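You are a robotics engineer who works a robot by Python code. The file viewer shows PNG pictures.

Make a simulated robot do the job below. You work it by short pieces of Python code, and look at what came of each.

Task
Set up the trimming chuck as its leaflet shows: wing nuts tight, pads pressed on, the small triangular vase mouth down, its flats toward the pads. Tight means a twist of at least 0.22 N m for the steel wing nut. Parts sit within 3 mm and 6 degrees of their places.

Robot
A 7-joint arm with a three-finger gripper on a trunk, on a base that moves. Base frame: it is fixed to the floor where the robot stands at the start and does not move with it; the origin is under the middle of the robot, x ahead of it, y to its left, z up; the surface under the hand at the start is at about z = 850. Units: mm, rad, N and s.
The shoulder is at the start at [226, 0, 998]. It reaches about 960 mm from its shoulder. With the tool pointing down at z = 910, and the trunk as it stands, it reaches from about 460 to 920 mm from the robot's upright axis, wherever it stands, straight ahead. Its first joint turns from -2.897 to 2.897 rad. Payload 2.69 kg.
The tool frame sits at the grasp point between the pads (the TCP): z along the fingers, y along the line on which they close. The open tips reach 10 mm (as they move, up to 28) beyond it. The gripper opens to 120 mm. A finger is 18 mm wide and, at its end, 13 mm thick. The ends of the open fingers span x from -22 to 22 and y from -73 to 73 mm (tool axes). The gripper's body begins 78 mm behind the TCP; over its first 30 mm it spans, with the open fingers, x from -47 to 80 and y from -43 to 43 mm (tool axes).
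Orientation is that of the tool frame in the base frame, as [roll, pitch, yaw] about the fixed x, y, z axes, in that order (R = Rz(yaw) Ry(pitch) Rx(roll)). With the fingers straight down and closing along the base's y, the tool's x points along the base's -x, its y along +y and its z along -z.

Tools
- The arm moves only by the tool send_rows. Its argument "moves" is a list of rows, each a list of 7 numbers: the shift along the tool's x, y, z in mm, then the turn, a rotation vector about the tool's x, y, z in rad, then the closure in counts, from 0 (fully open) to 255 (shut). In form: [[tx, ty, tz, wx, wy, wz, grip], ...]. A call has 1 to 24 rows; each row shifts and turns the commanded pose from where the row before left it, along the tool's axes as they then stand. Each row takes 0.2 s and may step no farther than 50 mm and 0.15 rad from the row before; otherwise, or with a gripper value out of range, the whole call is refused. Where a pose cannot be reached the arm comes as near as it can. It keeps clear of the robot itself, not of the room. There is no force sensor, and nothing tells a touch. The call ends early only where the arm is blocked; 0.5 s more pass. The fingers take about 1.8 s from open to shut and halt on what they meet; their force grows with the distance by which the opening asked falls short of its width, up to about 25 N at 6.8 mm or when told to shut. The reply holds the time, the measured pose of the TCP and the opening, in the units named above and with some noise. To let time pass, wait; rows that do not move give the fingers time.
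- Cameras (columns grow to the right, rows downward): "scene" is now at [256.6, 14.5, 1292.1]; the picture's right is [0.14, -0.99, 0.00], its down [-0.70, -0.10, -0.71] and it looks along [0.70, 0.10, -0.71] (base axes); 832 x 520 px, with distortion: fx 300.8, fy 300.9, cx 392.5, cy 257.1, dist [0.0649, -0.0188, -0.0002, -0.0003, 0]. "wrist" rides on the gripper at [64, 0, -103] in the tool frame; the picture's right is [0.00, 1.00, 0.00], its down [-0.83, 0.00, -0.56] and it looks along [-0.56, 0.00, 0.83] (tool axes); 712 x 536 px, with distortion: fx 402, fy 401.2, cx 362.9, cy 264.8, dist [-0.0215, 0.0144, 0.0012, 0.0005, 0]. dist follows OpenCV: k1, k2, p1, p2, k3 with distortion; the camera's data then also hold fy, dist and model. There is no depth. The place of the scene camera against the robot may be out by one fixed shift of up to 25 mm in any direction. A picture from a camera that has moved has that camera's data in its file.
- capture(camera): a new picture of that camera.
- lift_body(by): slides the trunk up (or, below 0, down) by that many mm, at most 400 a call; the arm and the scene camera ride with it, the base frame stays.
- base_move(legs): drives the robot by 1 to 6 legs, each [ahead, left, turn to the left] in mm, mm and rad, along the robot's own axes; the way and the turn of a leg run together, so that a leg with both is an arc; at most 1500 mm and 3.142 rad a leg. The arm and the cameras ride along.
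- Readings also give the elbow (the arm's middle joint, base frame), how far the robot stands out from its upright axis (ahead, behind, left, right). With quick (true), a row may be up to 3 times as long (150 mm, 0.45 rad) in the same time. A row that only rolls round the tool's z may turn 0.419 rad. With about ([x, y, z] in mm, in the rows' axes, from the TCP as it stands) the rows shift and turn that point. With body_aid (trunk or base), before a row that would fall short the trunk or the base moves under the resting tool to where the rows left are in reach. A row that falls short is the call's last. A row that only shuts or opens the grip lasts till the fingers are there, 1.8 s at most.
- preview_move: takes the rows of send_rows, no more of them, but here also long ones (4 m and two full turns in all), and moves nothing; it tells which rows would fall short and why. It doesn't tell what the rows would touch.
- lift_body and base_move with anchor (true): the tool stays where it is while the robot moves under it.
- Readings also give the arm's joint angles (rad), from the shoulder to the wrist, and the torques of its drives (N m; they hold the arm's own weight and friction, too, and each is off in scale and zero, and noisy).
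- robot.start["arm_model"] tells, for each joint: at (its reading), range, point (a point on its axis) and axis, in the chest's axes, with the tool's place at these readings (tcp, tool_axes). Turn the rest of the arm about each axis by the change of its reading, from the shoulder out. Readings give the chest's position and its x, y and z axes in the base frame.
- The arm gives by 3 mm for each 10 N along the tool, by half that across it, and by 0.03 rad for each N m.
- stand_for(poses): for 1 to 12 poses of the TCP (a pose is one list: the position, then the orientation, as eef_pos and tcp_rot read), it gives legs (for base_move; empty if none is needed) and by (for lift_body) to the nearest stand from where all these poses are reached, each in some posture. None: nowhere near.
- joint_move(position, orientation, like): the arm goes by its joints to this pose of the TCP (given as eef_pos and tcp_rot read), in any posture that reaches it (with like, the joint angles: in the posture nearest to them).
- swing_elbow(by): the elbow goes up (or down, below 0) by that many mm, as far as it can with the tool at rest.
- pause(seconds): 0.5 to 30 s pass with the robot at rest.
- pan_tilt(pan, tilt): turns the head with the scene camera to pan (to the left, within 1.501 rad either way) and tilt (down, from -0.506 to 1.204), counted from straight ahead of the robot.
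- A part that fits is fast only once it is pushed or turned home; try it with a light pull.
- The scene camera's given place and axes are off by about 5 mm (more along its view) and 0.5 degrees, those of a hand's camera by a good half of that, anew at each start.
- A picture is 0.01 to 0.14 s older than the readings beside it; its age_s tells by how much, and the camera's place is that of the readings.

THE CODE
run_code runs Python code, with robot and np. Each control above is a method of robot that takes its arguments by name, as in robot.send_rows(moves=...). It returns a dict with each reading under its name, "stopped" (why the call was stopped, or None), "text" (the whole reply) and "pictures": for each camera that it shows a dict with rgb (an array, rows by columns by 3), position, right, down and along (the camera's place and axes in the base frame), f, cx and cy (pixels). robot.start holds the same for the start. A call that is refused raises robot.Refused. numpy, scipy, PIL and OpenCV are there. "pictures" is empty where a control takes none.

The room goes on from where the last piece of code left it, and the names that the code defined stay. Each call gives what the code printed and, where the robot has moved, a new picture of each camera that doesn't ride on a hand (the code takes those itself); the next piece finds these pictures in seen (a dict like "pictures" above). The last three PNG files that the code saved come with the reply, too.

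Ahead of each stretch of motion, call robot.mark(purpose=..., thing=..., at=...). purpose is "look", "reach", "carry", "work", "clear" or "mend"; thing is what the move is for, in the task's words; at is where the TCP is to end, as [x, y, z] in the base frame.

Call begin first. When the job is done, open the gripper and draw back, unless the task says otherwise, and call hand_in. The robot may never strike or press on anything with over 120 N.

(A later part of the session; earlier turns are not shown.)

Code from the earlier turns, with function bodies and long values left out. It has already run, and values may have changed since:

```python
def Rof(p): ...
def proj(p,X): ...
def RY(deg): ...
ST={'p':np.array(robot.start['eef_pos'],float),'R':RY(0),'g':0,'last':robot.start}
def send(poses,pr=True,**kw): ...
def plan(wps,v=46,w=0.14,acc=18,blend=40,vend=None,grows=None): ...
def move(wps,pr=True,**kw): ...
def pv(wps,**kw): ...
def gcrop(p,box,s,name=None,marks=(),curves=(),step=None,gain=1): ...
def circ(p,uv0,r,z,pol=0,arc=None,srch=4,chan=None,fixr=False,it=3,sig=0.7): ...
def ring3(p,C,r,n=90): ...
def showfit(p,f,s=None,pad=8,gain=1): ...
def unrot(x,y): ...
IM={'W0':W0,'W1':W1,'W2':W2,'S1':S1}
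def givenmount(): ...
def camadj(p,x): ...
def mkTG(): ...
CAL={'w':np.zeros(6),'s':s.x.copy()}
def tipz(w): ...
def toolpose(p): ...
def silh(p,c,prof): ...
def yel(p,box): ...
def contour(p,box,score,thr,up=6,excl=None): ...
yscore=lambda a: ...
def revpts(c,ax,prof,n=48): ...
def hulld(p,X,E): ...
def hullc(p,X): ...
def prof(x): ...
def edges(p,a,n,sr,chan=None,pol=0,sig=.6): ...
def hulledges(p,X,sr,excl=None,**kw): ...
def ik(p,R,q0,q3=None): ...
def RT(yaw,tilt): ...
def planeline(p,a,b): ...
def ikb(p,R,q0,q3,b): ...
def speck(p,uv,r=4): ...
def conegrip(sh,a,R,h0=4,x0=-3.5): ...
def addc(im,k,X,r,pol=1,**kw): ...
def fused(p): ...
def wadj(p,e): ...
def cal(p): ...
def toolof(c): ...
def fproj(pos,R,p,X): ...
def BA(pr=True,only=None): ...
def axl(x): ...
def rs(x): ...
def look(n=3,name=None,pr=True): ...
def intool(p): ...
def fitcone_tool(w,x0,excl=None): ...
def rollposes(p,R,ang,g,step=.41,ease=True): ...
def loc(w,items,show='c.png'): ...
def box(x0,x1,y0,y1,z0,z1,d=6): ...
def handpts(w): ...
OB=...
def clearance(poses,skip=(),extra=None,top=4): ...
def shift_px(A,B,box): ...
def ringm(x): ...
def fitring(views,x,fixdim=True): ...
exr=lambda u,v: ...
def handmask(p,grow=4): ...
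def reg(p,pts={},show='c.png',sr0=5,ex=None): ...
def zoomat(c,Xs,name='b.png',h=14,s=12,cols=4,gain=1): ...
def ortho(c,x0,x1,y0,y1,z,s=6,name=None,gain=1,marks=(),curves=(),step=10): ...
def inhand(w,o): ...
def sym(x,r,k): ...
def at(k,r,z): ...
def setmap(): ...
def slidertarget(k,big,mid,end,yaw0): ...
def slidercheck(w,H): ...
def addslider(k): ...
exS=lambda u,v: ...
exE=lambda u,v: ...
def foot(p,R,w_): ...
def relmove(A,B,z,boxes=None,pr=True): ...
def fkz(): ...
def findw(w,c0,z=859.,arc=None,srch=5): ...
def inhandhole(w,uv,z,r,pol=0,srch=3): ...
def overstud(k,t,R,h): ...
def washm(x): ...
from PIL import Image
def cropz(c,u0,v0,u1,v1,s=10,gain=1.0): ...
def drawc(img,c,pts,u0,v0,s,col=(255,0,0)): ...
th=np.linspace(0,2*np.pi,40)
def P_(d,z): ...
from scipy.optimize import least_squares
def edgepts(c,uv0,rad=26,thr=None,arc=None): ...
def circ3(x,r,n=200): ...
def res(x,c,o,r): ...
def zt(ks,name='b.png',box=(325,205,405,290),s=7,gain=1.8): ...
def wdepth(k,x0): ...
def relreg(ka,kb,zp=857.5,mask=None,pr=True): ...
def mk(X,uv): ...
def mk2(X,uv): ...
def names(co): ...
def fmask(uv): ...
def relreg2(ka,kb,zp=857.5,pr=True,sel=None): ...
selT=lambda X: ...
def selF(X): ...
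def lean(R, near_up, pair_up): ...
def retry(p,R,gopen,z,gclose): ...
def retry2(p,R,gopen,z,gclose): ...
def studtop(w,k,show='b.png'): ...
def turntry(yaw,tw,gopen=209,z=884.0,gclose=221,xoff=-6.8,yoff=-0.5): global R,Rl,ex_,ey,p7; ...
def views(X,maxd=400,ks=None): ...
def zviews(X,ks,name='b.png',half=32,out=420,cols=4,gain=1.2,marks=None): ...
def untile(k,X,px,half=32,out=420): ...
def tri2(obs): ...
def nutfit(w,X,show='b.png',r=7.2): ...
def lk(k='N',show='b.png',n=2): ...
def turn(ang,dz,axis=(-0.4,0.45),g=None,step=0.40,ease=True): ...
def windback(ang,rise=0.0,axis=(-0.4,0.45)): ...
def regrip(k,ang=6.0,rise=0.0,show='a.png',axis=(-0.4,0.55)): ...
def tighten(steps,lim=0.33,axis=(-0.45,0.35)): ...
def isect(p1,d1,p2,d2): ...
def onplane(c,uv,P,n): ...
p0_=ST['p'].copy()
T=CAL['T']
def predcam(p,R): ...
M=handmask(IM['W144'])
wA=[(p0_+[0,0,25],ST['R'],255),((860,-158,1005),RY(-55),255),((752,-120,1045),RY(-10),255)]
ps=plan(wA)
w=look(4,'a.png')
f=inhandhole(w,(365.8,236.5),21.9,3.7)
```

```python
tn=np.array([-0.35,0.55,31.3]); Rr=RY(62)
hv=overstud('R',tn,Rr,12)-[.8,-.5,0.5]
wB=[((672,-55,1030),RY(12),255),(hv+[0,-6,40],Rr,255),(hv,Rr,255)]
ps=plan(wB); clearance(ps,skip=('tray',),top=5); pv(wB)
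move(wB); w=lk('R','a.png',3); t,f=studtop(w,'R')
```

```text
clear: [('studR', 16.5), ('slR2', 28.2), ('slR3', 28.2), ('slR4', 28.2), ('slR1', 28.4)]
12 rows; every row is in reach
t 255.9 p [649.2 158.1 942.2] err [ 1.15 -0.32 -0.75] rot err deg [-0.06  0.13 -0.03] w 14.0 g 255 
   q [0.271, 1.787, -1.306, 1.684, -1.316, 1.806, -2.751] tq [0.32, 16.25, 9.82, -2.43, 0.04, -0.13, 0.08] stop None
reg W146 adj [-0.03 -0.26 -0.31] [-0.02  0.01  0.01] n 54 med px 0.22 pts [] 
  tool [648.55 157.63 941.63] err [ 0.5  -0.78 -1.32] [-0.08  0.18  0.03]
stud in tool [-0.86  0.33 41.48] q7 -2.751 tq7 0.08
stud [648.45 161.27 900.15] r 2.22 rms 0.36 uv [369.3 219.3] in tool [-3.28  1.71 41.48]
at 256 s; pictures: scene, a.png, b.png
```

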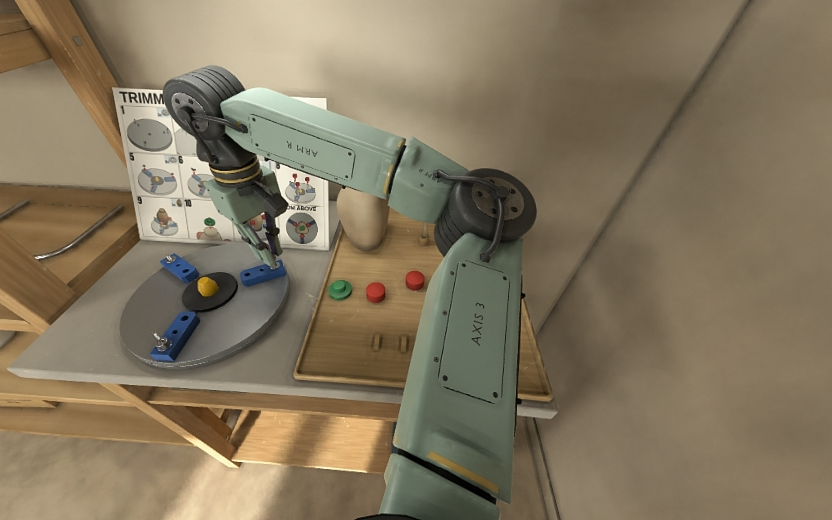

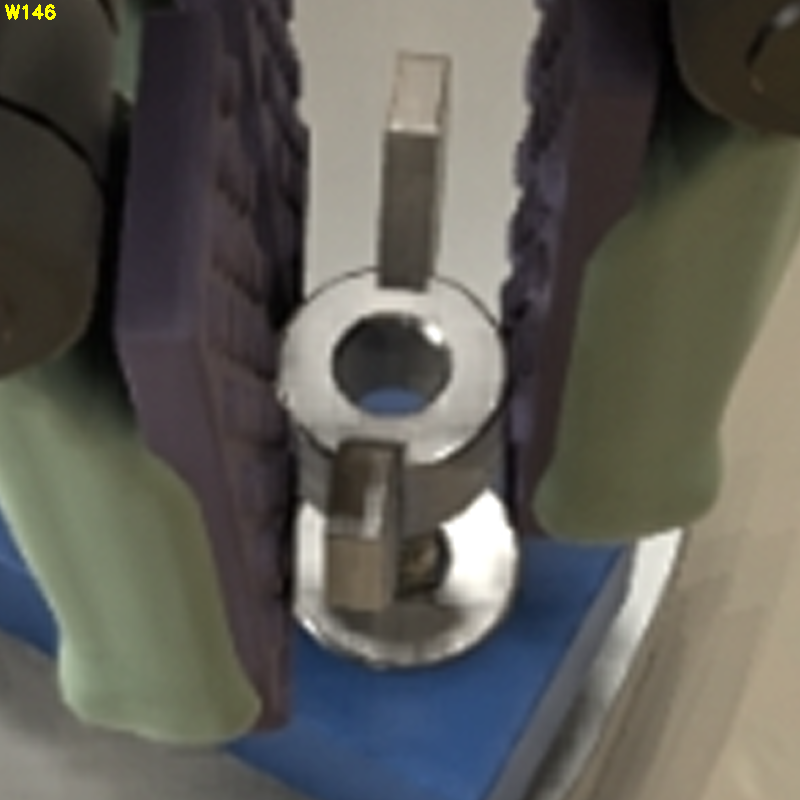

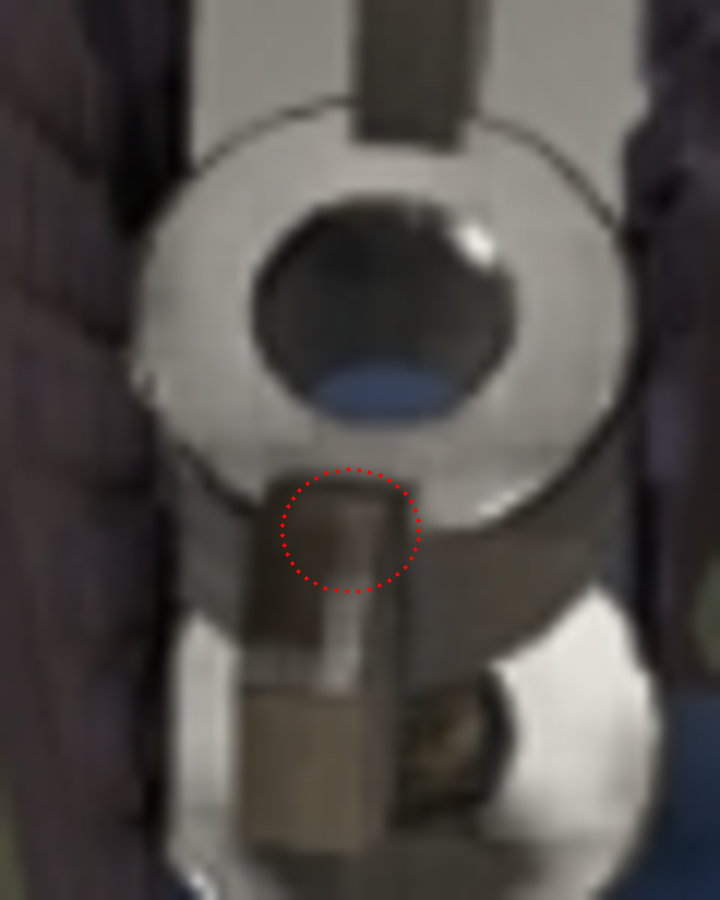

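```python
f=inhandhole(w,(365.8,236.5),21.9,3.7); print('hole',f['t'],f['r'],f['rms'])
f2=inhandhole(w,(365.8,236.5),21.9,7.3); print('hub',f2['t'],f2['r'],f2['rms'])
X=np.array(CAL['X']['studR']); X[2]=890
fw=circ(w,X,9,890,arc=[(62+180-70,62+180+100)],srch=4); tp,tR=toolof(w); print('washer',fw['c'],fw['r'],fw['rms'],(fw['c']-tp)@tR, 'map',CAL['X']['studR'])
u,v=proj(w,X).ravel().astype(int); im=cropz(w,u-35,v-35,u+35,v+70,10,1.0); drawc(im,w,fw['c']+fw['r']*np.c_[np.cos(th),np.sin(th),0*th],u-35,v-35,10); drawc(im,w,X+3*np.c_[np.cos(th),np.sin(th),0*th],u-35,v-35,10,(0,255,0)); Image.fromarray(im[::-1,::-1]).save('b.png')
```

```text
hole [-0.25  0.49 21.9 ] 3.8190004767312624 0.09612864671137057
hub [-0.02  0.48 21.9 ] 7.065962579589371 0.15780061144538313
washer [648.59 158.3  890.  ] 8.748527305852143 0.16761496407414442 [-0.75  0.17 51.63] map [648.53 158.48 900.15]
at 256 s; pictures: b.png
```

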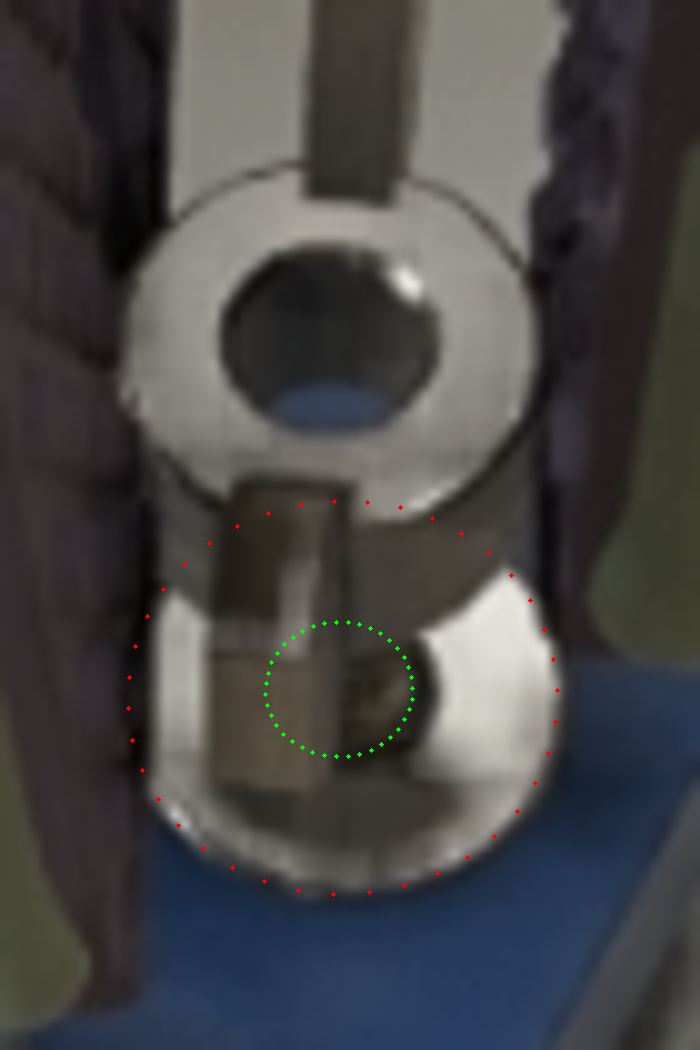

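```python
p=ST['p']+ST['R']@np.array([-0.65,-0.25,0]); p[2]=936
p2=p.copy(); p2[2]=928.5
move([(p,ST['R'],255),(p2,ST['R'],255)],v=5,acc=5,vend=3,blend=2)
w=lk('R','a.png',2)
```

```text
t 256.9 p [649.4 158.5 928.6] err [ 0.82 -0.37  0.1 ] rot err deg [ 0.05  0.21 -0.09] w 14.0 g 255 
   q [0.274, 1.768, -1.323, 1.7, -1.333, 1.787, -2.745] tq [-0.22, 15.98, 10.04, -2.35, -0.12, -0.08, 0.01] stop None
reg W147 adj [ 0.09 -0.35 -0.71] [-0.04 -0.    0.  ] n 51 med px 0.21 pts [] 
  tool [648.98 157.99 927.84] err [ 0.4  -0.88 -0.66] [-0.03  0.24 -0.07]
stud in tool [-0.3   0.53 27.69] q7 -2.745 tq7 0.01
at 257 s; pictures: scene, a.png
```

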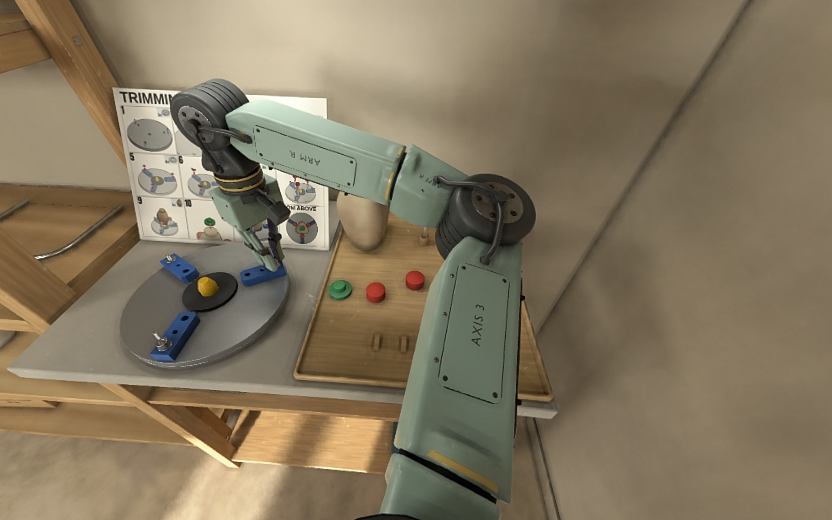

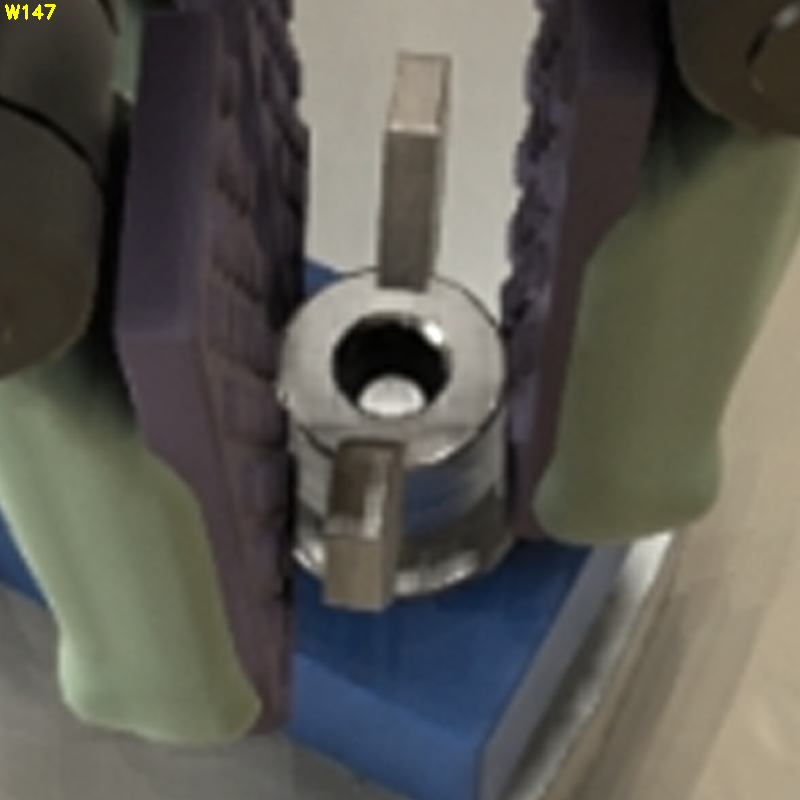

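```python
robot.mark(purpose='work',thing='wing nut 2',at=[648.6,158.9,921.5])
p=ST['p'].copy(); p[2]=925.0
send([((ST['p']+p)/2,ST['R'],255),(p,ST['R'],255)])
w=lk('R',None,2)
```

```text
t 257.6 p [650.4 158.9 926.1] err [1.82 0.03 1.1 ] rot err deg [-0.06  0.13 -0.03] w 14.0 g 255 
   q [0.276, 1.766, -1.326, 1.703, -1.337, 1.784, -2.745] tq [-0.56, 14.44, 8.22, -2.06, 0.09, -0.09, 0.1] stop None
reg W148 adj [-0.44  0.   -0.52] [-0.02  0.03  0.01] n 50 med px 0.18 pts [] 
  tool [649.05 158.18 926.07] err [ 0.47 -0.69  1.07] [-0.09  0.19 -0.06]
stud in tool [-0.1   0.55 25.92] q7 -2.745 tq7 0.1
at 258 s; pictures: scene
```

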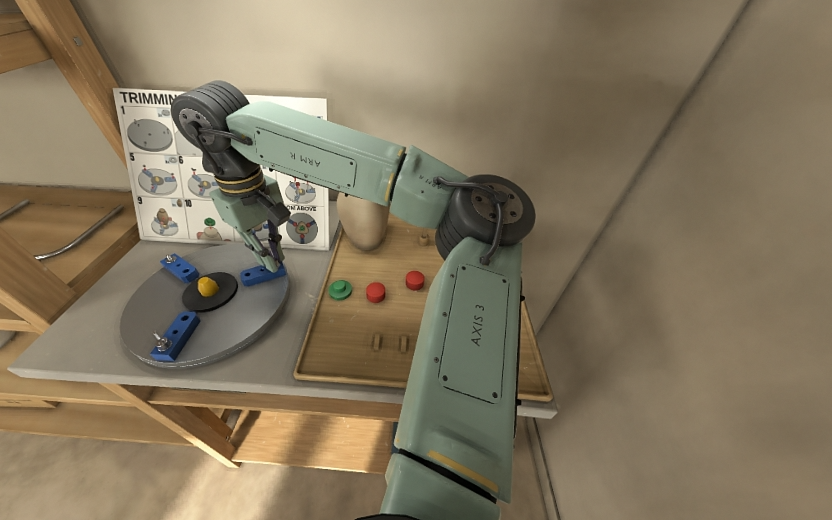

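```python
a=2.87-ST['last']['joint angles'][6]
send(turn(a,0.5,(-0.15,0.5),step=0.418)); TURNS=a
w=lk('R','a.png',2)
```

```text
t 261.0 p [650.  158.9 923.9] err [ 1.27 -0.28 -0.6 ] rot err deg [ 0.07 -0.08  0.02] w 14.0 g 255 
   q [0.307, 1.958, -1.485, 1.703, -1.175, 1.599, 2.808] tq [-0.32, 15.13, 8.47, -4.22, 0.03, 0.15, 0.14] stop None
reg W149 adj [-0.35  0.16  0.28] [-0.05  0.21  0.01] n 122 med px 0.24 pts [] 
  tool [649.11 158.55 924.65] err [ 0.38 -0.63  0.15] [-0.02  0.17  0.02]
stud in tool [-0.03  0.5  24.5 ] q7 2.808 tq7 0.14
at 261 s; pictures: scene, a.png
```

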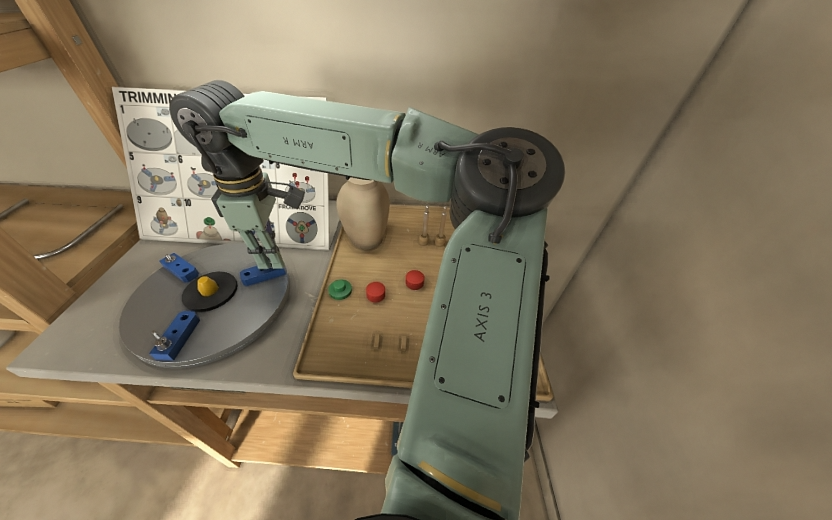

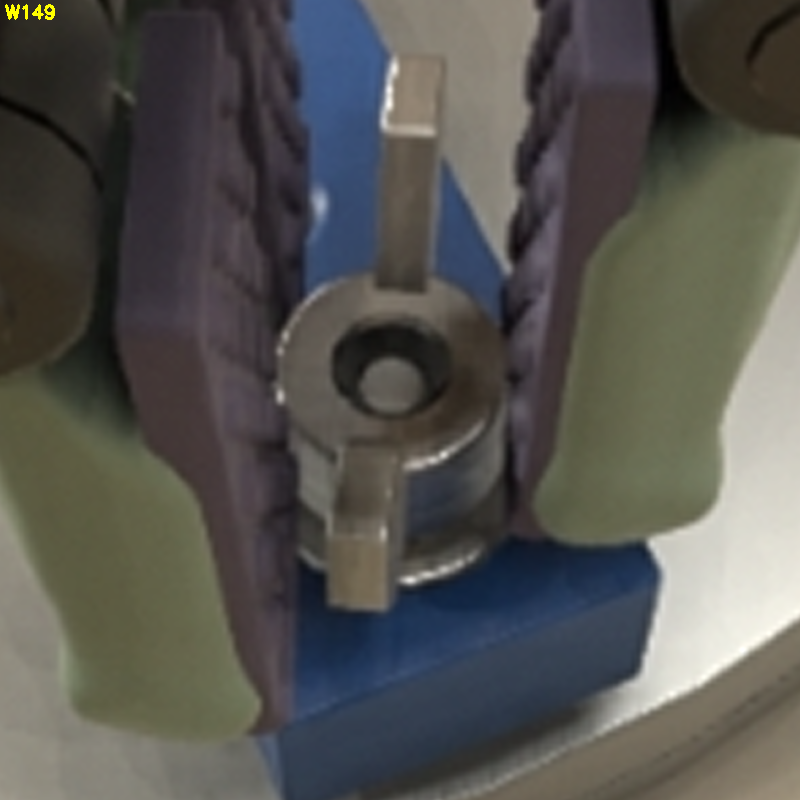

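```python
ok=regrip('R',5.85,rise=0.2,axis=(-0.15,0.5))
print(ok,ST['p'])
if ok:
    send(turn(5.9,0.9,(-0.15,0.5),step=0.418)); TURNS+=6.283
    w=lk('R','b.png',2)
```

```text
reg W150 adj [-0.33 -0.46 -0.53] [0.   0.07 0.02] n 94 med px 0.21 pts [] 
  tool [649.52 158.15 923.6 ] err [ 0.87 -0.81 -1.1 ] [-0.12  0.28 -0.08]
stud in tool [-0.14  0.94 23.46] q7 -2.974 tq7 0.08
w 14.2 q7 -2.976
True [648.66 158.97 924.7 ]
t 270.5 p [649.8 158.7 922.7] err [ 1.08 -0.45 -1.1 ] rot err deg [ 0.18 -0.07 -0.27] w 13.9 g 255 
   q [0.309, 1.946, -1.482, 1.71, -1.189, 1.599, 2.869] tq [-0.18, 15.63, 9.61, -4.08, -0.04, -0.23, 0.1] stop None
reg W151 adj [-0.03 -0.5  -0.23] [-0.15 -0.02  0.01] n 103 med px 0.37 pts [] 
  tool [649.05 158.48 922.33] err [ 0.32 -0.68 -1.47] [ 0.01 -0.09 -0.19]
stud in tool [-0.07  0.54 22.18] q7 2.869 tq7 0.1
at 270 s; pictures: scene, a.png, b.png
```

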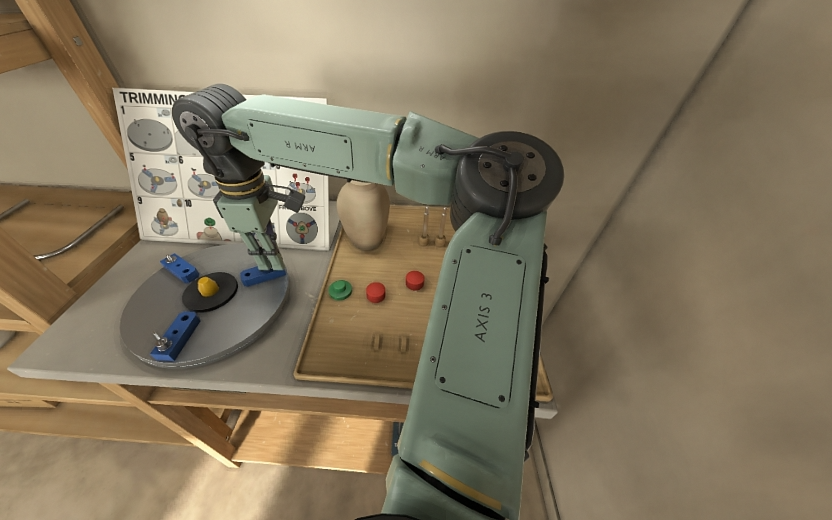

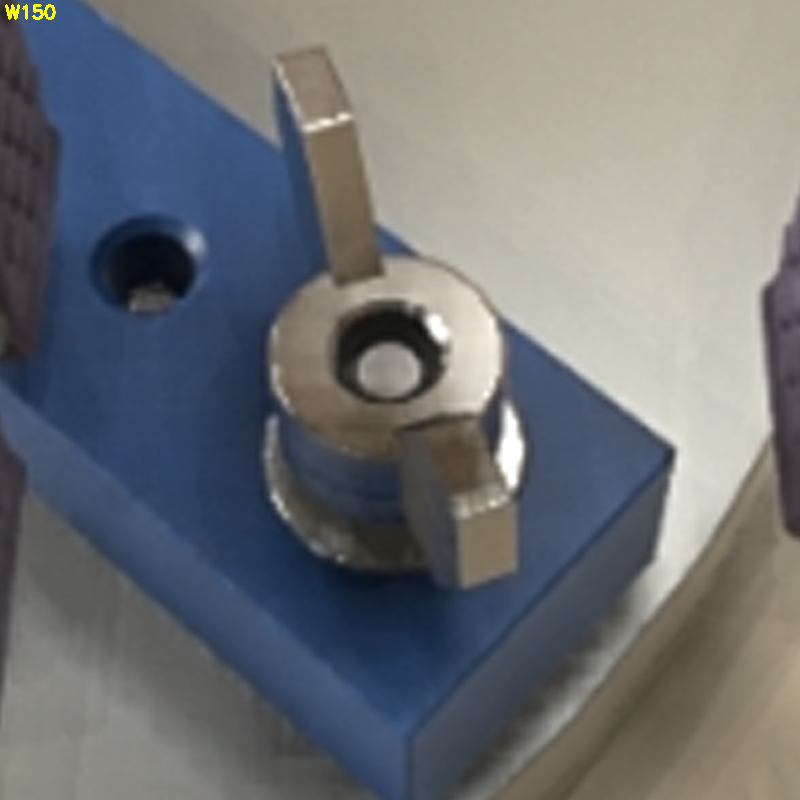

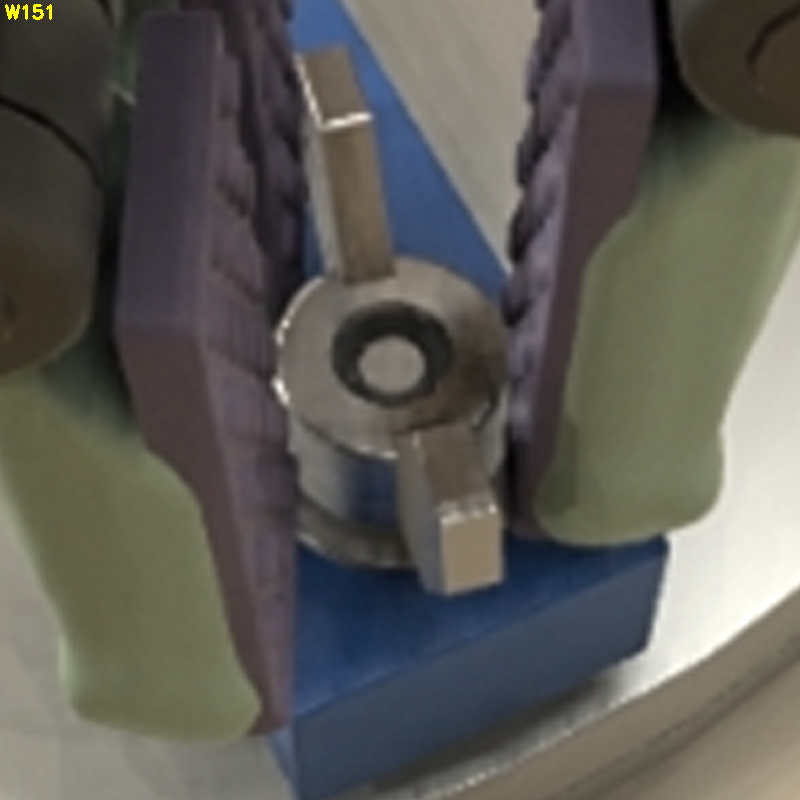

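```python
TURNS=11.5
for i in range(2):
    ok=regrip('R',5.9,rise=0.8 if i==0 else 0.5,axis=(-0.15,0.5),show=None)
    print(ok,ST['p'])
    if not ok: break
    send(turn(5.9,0.9,(-0.15,0.5),step=0.418)); TURNS+=6.283
    if abs(ST['last']['joint torques'][6])>0.3: break
w=lk('R','b.png',2); print(TURNS)
```

```text
reg W152 adj [ 0.37  0.12 -0.77] [-0.01  0.   -0.02] n 92 med px 0.22 pts [] 
  tool [649.54 158.53 922.84] err [ 0.89 -0.44 -1.76] [-0.01  0.22  0.28]
stud in tool [ 0.27  0.88 22.69] q7 -2.99 tq7 -0.01
w 13.8 q7 -2.986
True [648.66 158.97 924.6 ]
t 280.1 p [650.2 158.5 922.9] err [ 1.48 -0.65 -0.8 ] rot err deg [ 0.33  0.13 -0.21] w 13.8 g 255 
   q [0.314, 2.002, -1.531, 1.709, -1.136, 1.546, 2.843] tq [0.08, 15.39, 9.09, -4.8, 0.04, 0.14, 0.1] stop None
reg W153 adj [ 1.16  0.04 -0.96] [-0.01 -0.02 -0.02] n 91 med px 0.2 pts [] 
  tool [649.76 158.96 922.81] err [ 1.1  -0.01 -1.39] [-0.09  0.35  0.24]
stud in tool [ 0.69  0.94 22.67] q7 -2.985 tq7 0.1
w 14.6 q7 -2.985
True [648.27 158.55 924.2 ]
t 289.3 p [650.3 159.3 920.8] err [ 1.96  0.57 -2.5 ] rot err deg [ 0.39  0.08 -0.15] w 14.0 g 255 
   q [0.314, 1.967, -1.501, 1.712, -1.166, 1.574, 2.859] tq [1.69, 16.39, 8.49, -4.58, -0.21, 0.71, 0.08] stop None
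reg W154 adj [ 0.01  0.2  -0.2 ] [-0.23 -0.07 -0.01] n 103 med px 0.37 pts [] 
  tool [649.06 158.51 920.63] err [ 0.72 -0.22 -2.67] [ 0.14  0.02 -0.2 ]
stud in tool [ 0.01  0.53 20.48] q7 2.859 tq7 0.08
24.066000000000003
at 289 s; pictures: scene, b.png
```

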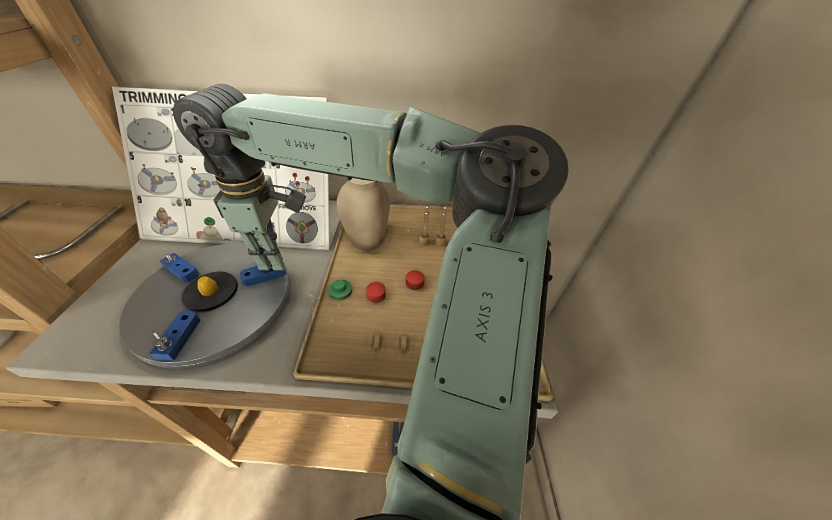

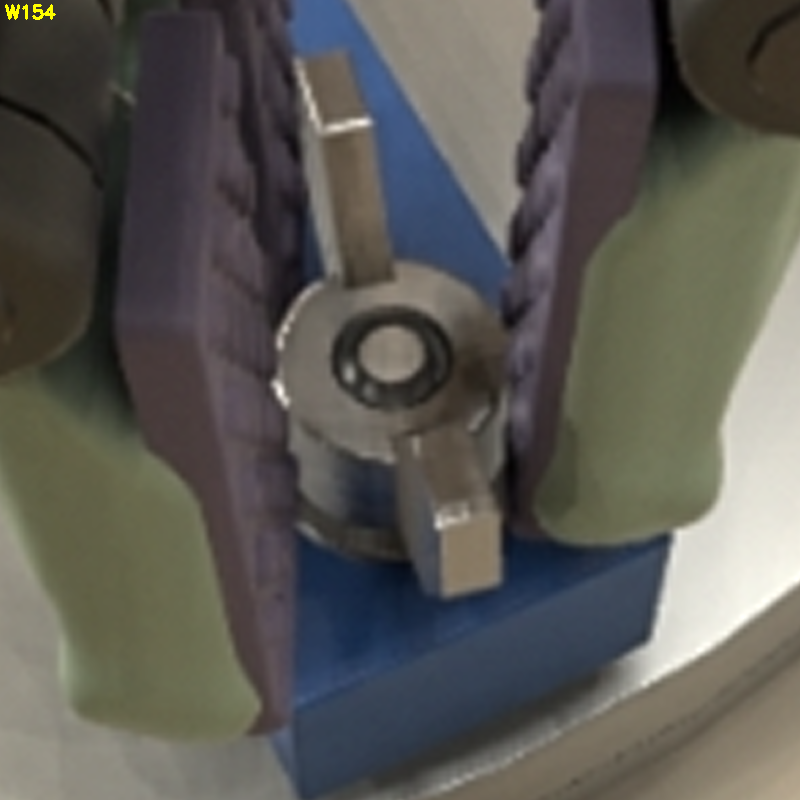

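```python
ok=regrip('R',3.1416,rise=-0.3,axis=(-0.15,0.5),show=None)
print(ok,ST['p'])
if ok:
    r=tighten([0.8,0.4,0.4,0.35,0.35,0.35,0.35],axis=(-0.15,0.5)); print(r)
w=lk('R','b.png',2)
```

```text
reg W155 adj [-0.37 -0.19 -0.08] [-0.01  0.01  0.02] n 50 med px 0.26 pts [] 
  tool [648.5  158.24 921.04] err [ 1.19 -0.66 -1.96] [0.11 0.24 0.  ]
stud in tool [ 0.18  0.15 20.89] q7 -0.229 tq7 0.07
w 13.8 q7 -0.229
True [647.31 158.9  923.  ]
turn 0.80 q7 0.552 tq7 0.11 w 13.8 z 920.6 [0.22, 15.96, 9.66, -2.51, 0.12, 0.09, 0.11]
turn 0.40 q7 0.937 tq7 0.19 w 14.4 z 920.6 [0.14, 15.82, 9.6, -3.26, 0.13, 0.03, 0.19]
turn 0.40 q7 1.316 tq7 0.51 w 14.9 z 922.0 [0.85, 15.83, 8.76, -3.54, 0.04, 0.82, 0.51]
True
reg W156 adj [-0.49  0.31 -0.33] [-0.03 -0.03  0.01] n 60 med px 0.2 pts [] 
  tool [648.9  158.65 921.37] err [ 0.98 -0.68 -1.37] [0.61 0.14 0.57]
stud in tool [-0.36  0.36 21.22] q7 1.316 tq7 0.51
at 296 s; pictures: scene, b.png
```

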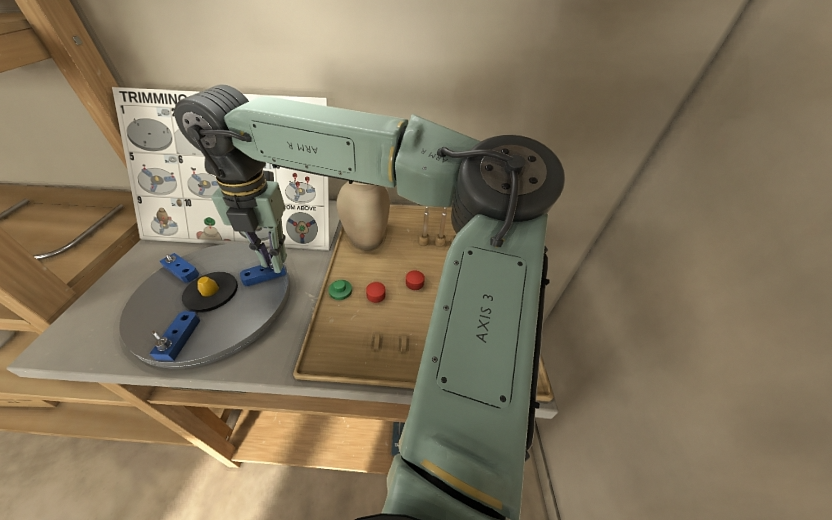

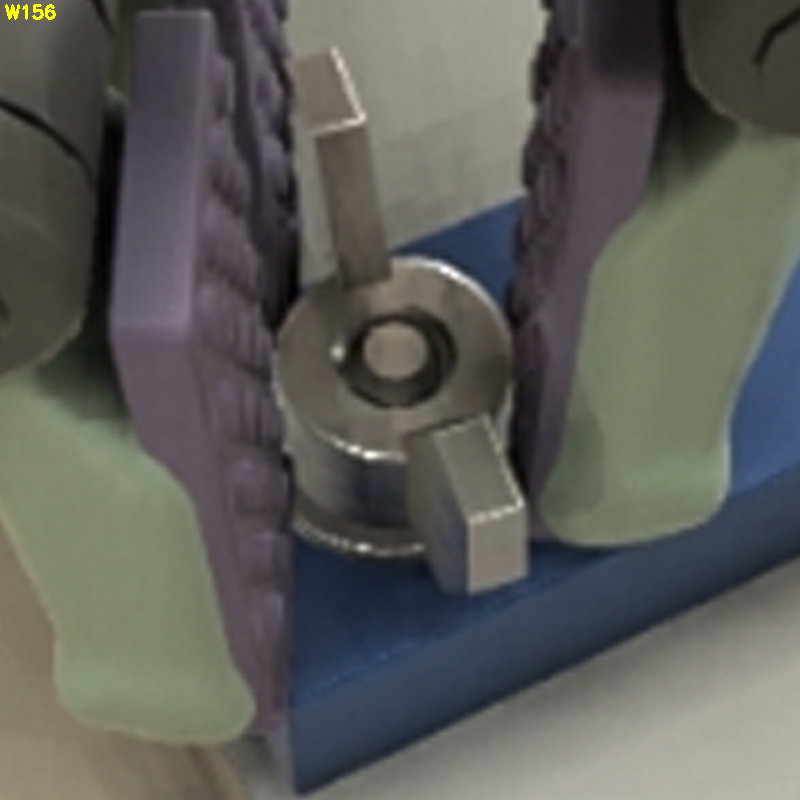

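```python
w=cal(IM['W145'])
ortho(w,870,940,-45,25,866.8,s=12,name='a.png',gain=1.3)
ortho(w,870,940,-45,25,877,s=12,name='b.png',gain=1.3)
print([ (k,np.round(IM[k]['position'])) for k in IM if k.startswith('S')], np.round(cal(IM['W0'])['position']),np.round(cal(IM['W1'])['position']))
```

```text
[('S1', array([ 257.,   14., 1292.])), ('S4', array([ 267., -110., 1292.])), ('S5', array([ 267., -110., 1293.])), ('S7', array([ 267., -110., 1291.])), ('S8', array([ 267., -110., 1292.]))] [ 500.   72. 1225.] [ 621. -172. 1172.]
at 296 s; pictures: a.png, b.png
```

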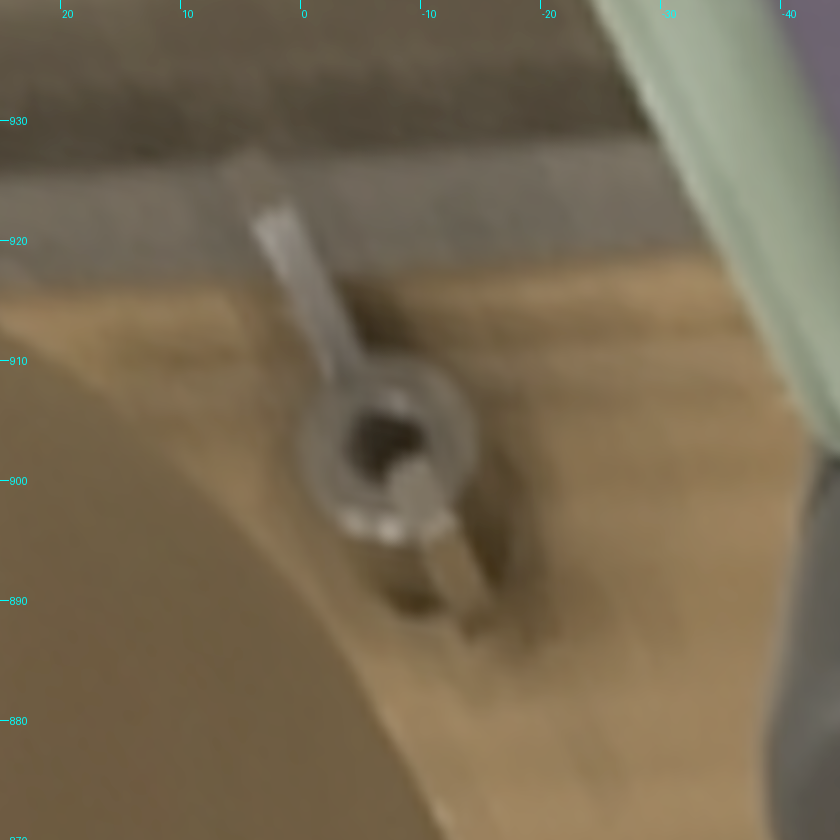

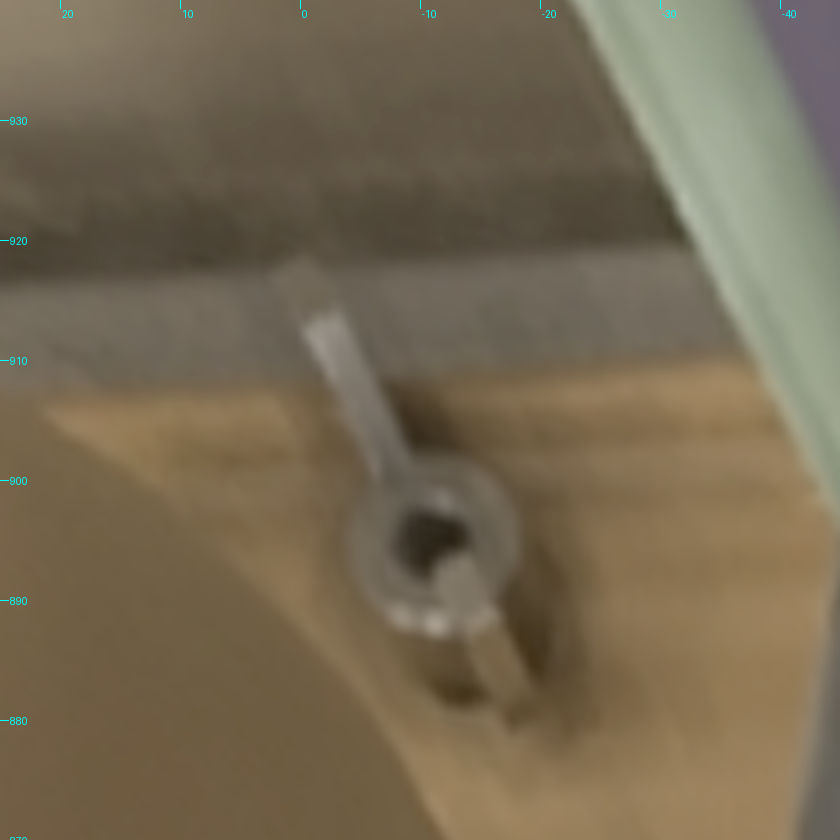

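```python
from scipy.interpolate import PchipInterpolator, CubicSpline
for k,box_,s_ in [('W0',(200,240,400,480),5),('W145',(440,40,712,330),4)]:
    gcrop(cal(IM[k]),box_,s_,'a.png' if k=='W0' else 'b.png',gain=1.1)
gcrop(cal(IM['S1']),(360,150,500,270),8,'c.png')
print(proj(cal(IM['S1']),np.array([787,9,940.])))
```

```text
[424.29 210.34]
at 296 s; pictures: a.png, b.png, c.png
```

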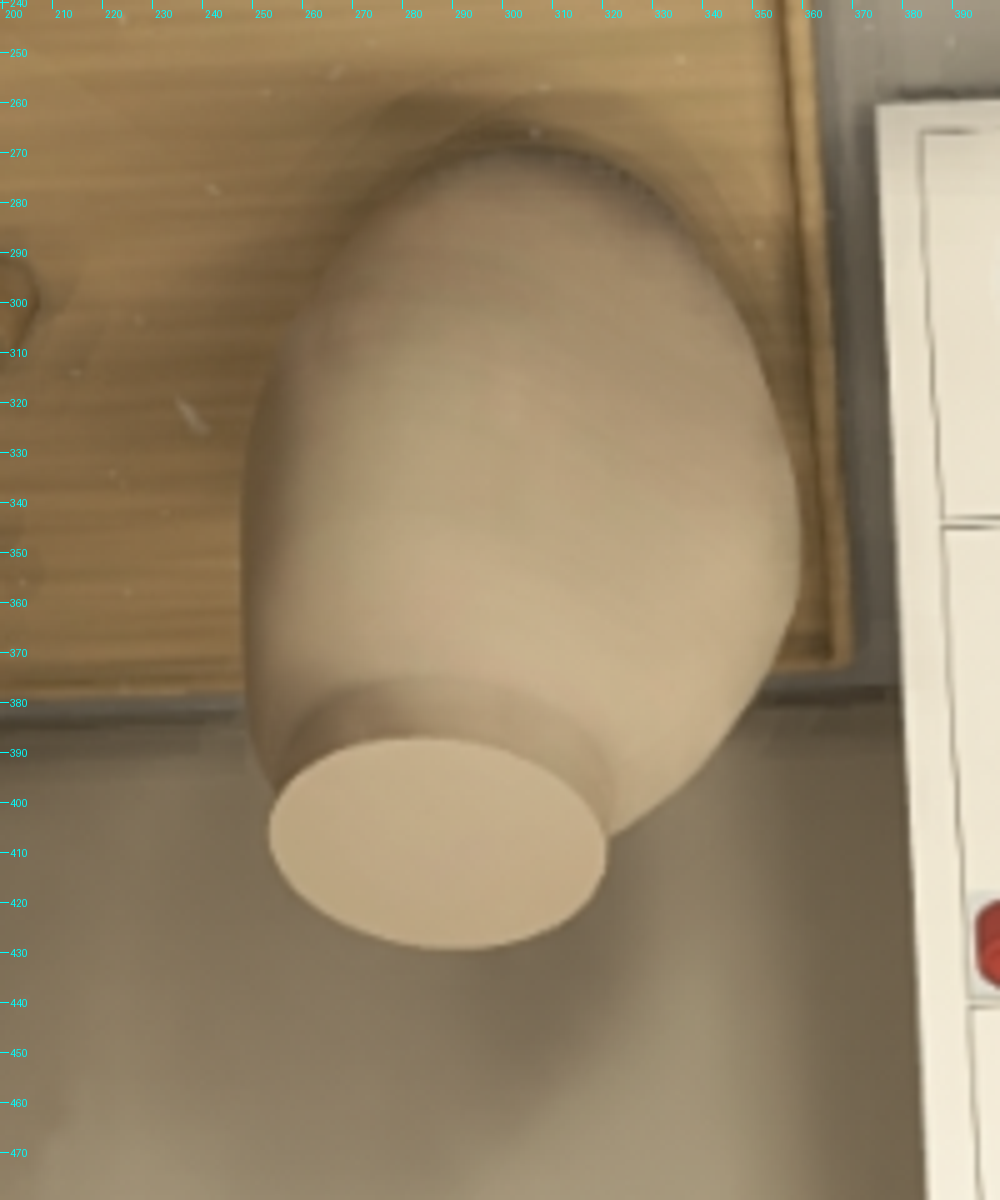

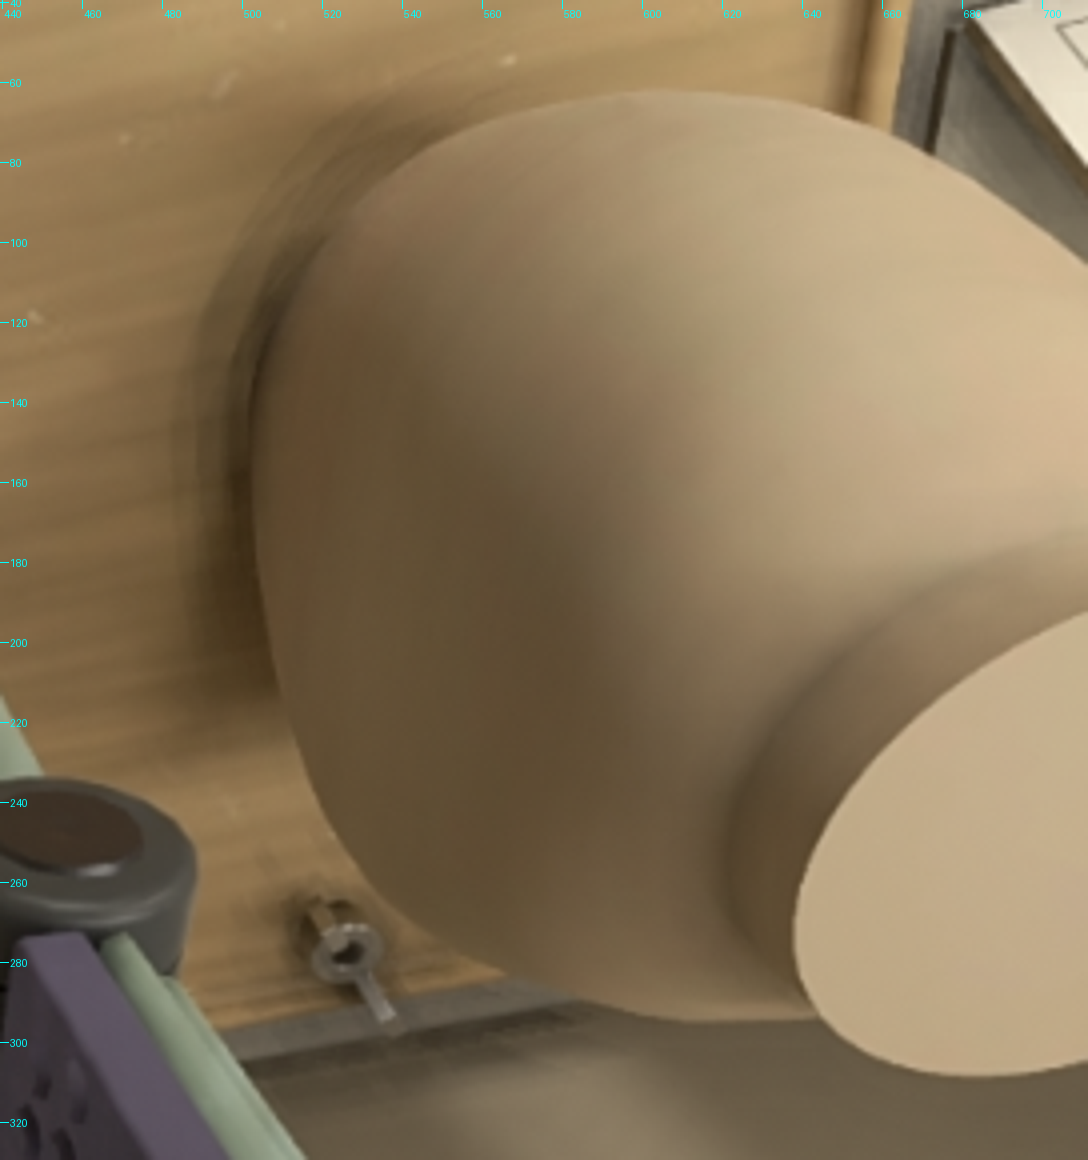

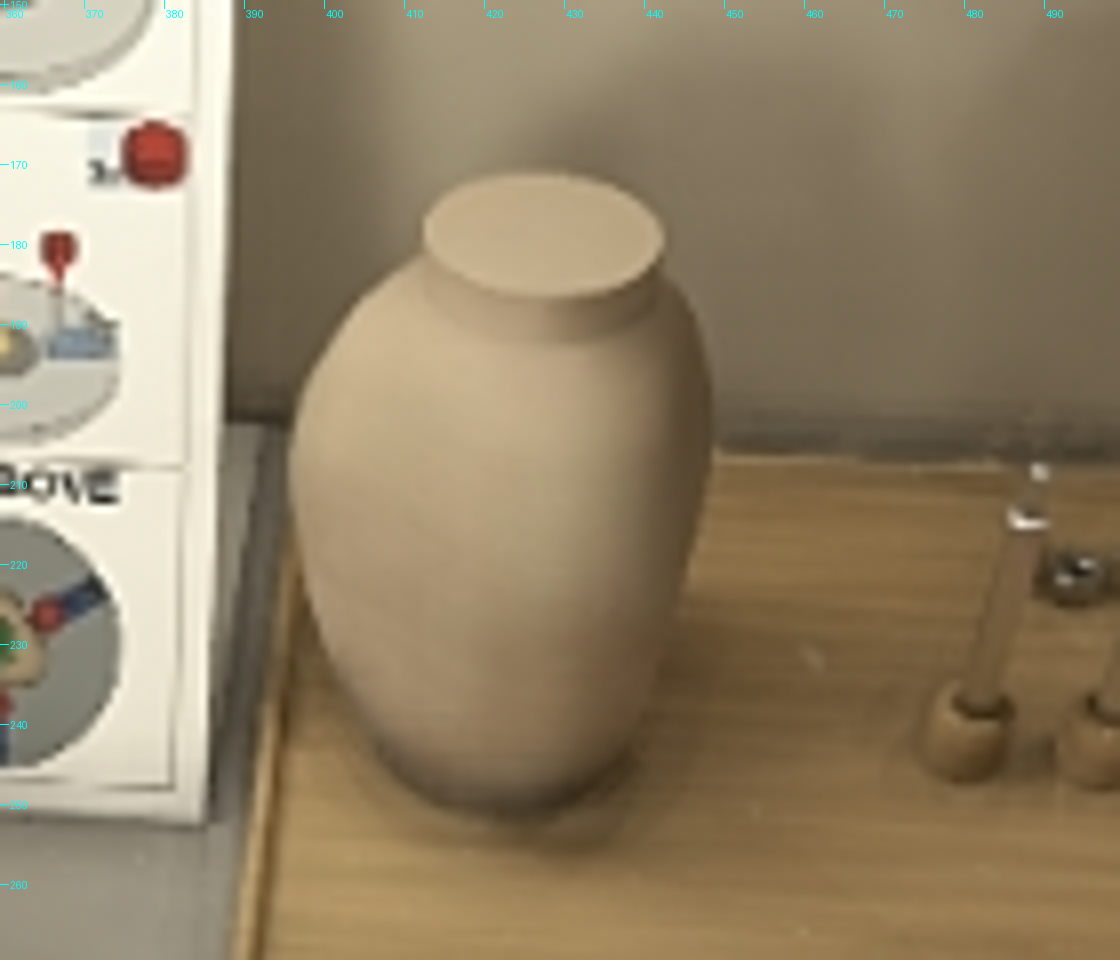

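```python
def cv_(P,s,u0,v0): return np.array(P,float)/s+[u0-.5,v0-.5]
SIL={'W0':cv_([(275,795),(250,740),(243,650),(241,550),(250,430),(280,345),(330,260),(400,185),(500,148),(600,165),(680,230),(745,320),(785,440),(801,550),(790,620),(760,700),(700,775),(620,832)],5,200,240),
'W145':cv_([(810,1018),(700,1021),(620,1008),(520,978),(420,925),(350,855),(305,760),(275,660),(256,540),(253,440),(275,340),(330,235),(420,155),(520,112),(660,91),(800,103),(930,155),(1010,205),(1080,258)],4,440,40),
'S1':cv_([(420,262),(360,305),(310,385),(289,460),(300,560),(335,680),(380,760),(440,805),(510,818),(590,785),(645,720),(680,610),(708,490),(712,400),(698,320),(668,268)],8,360,150),
'S8':cv_([(165,790),(125,835),(100,910),(112,1000),(140,1080),(185,1150),(230,1188),(290,1198),(355,1165),(395,1090),(415,990),(420,910),(400,840),(350,785)],6,320,50)}
VC={k:cal(IM[k]) for k in SIL}
# foot
for k,c in VC.items():
    f=circ(c,np.array([787,9,1013.]),28.3,1013,srch=4,arc=None if k!='W145' else [(230,400)]); print(k,f['c'],f['r'],f['rms'])
ZK=np.array([857.5,880,905,930,950,970,985,1000.])
def vbody(x,c=None,nz=24,nt=72,dth=0,dz=0):
    z=np.linspace(ZK[0],ZK[-1],nz); r=CubicSpline(ZK,x[3:11],bc_type='natural')(z); e=CubicSpline(ZK,x[11:19],bc_type='natural')(z)
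    t=np.linspace(0,2*np.pi,nt,endpoint=False); a=3*(t-np.radians(x[2]))
    rr=r[:,None]*(1+e[:,None]*np.cos(a)+x[19]*e[:,None]**2*np.cos(2*a)); c=x[:2] if c is None else c
    return np.stack([c[0]+rr*np.cos(t+dth),c[1]+rr*np.sin(t+dth),z[:,None]+dz+0*rr],-1).reshape(-1,3)
x0=np.r_[787,9,95,36,45,52,56,54,47,38,28, .0,.06,.1,.1,.1,.08,.05,0, 0]
def resv(x):
    X=vbody(x); o=[]
    for k,E in SIL.items():
        c=VC[k]; o.append(hulld(c,X,E)*np.linalg.norm(c['position']-[787,9,940])/c['f']*(1 if k[0]=='W' else .6)*(4/np.sqrt(len(E))))
    o+= [(x[:2]-[787,9])/1.0,np.diff(x[3:11],3)/8,np.diff(x[11:19],2)/0.05,[x[10]-28.2,x[18]/.01,x[19]/2]]
    return np.concatenate(o)
s=least_squares(resv,x0,x_scale=np.r_[np.ones(11),np.full(8,.02),.5],diff_step=None); VX=s.x
print(np.round(VX,3),np.sqrt(np.mean(s.fun**2)))
ims=[]
for k,c in VC.items():
    uv=proj(c,np.array([787,9,935.])); h=int(115*c['f']/np.linalg.norm(c['position']-[787,9,940])); sc=max(2,int(500/(2*h)))
    im=gcrop(c,(uv[0]-h,uv[1]-h,uv[0]+h,uv[1]+h),sc,None,curves=[hullc(c,vbody(VX))[::3]]); ims.append(np.array(im.resize((600,600))))
Image.fromarray(np.vstack([np.hstack(ims[:2]),np.hstack(ims[2:])])).save('a.png')
```

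```text
W0 [ 786.86    8.97 1013.  ] 28.048930085183038 0.08118991336707428
W145 [ 787.1     9.22 1013.  ] 28.111352556772403 0.08220769553281325
S1 [ 786.54    9.07 1013.  ] 28.06508185160948 0.08101044306419465
S8 [ 786.4     8.87 1013.  ] 28.098942594018133 0.08795326319507345
[787.02   9.29  82.6   35.83  45.13  50.46  53.33  52.69  48.09  41.68  28.19   0.04   0.07   0.09   0.12   0.13   0.11   0.06   0.    -0.39] 0.44517534187896063
at 296 s; pictures: a.png
```

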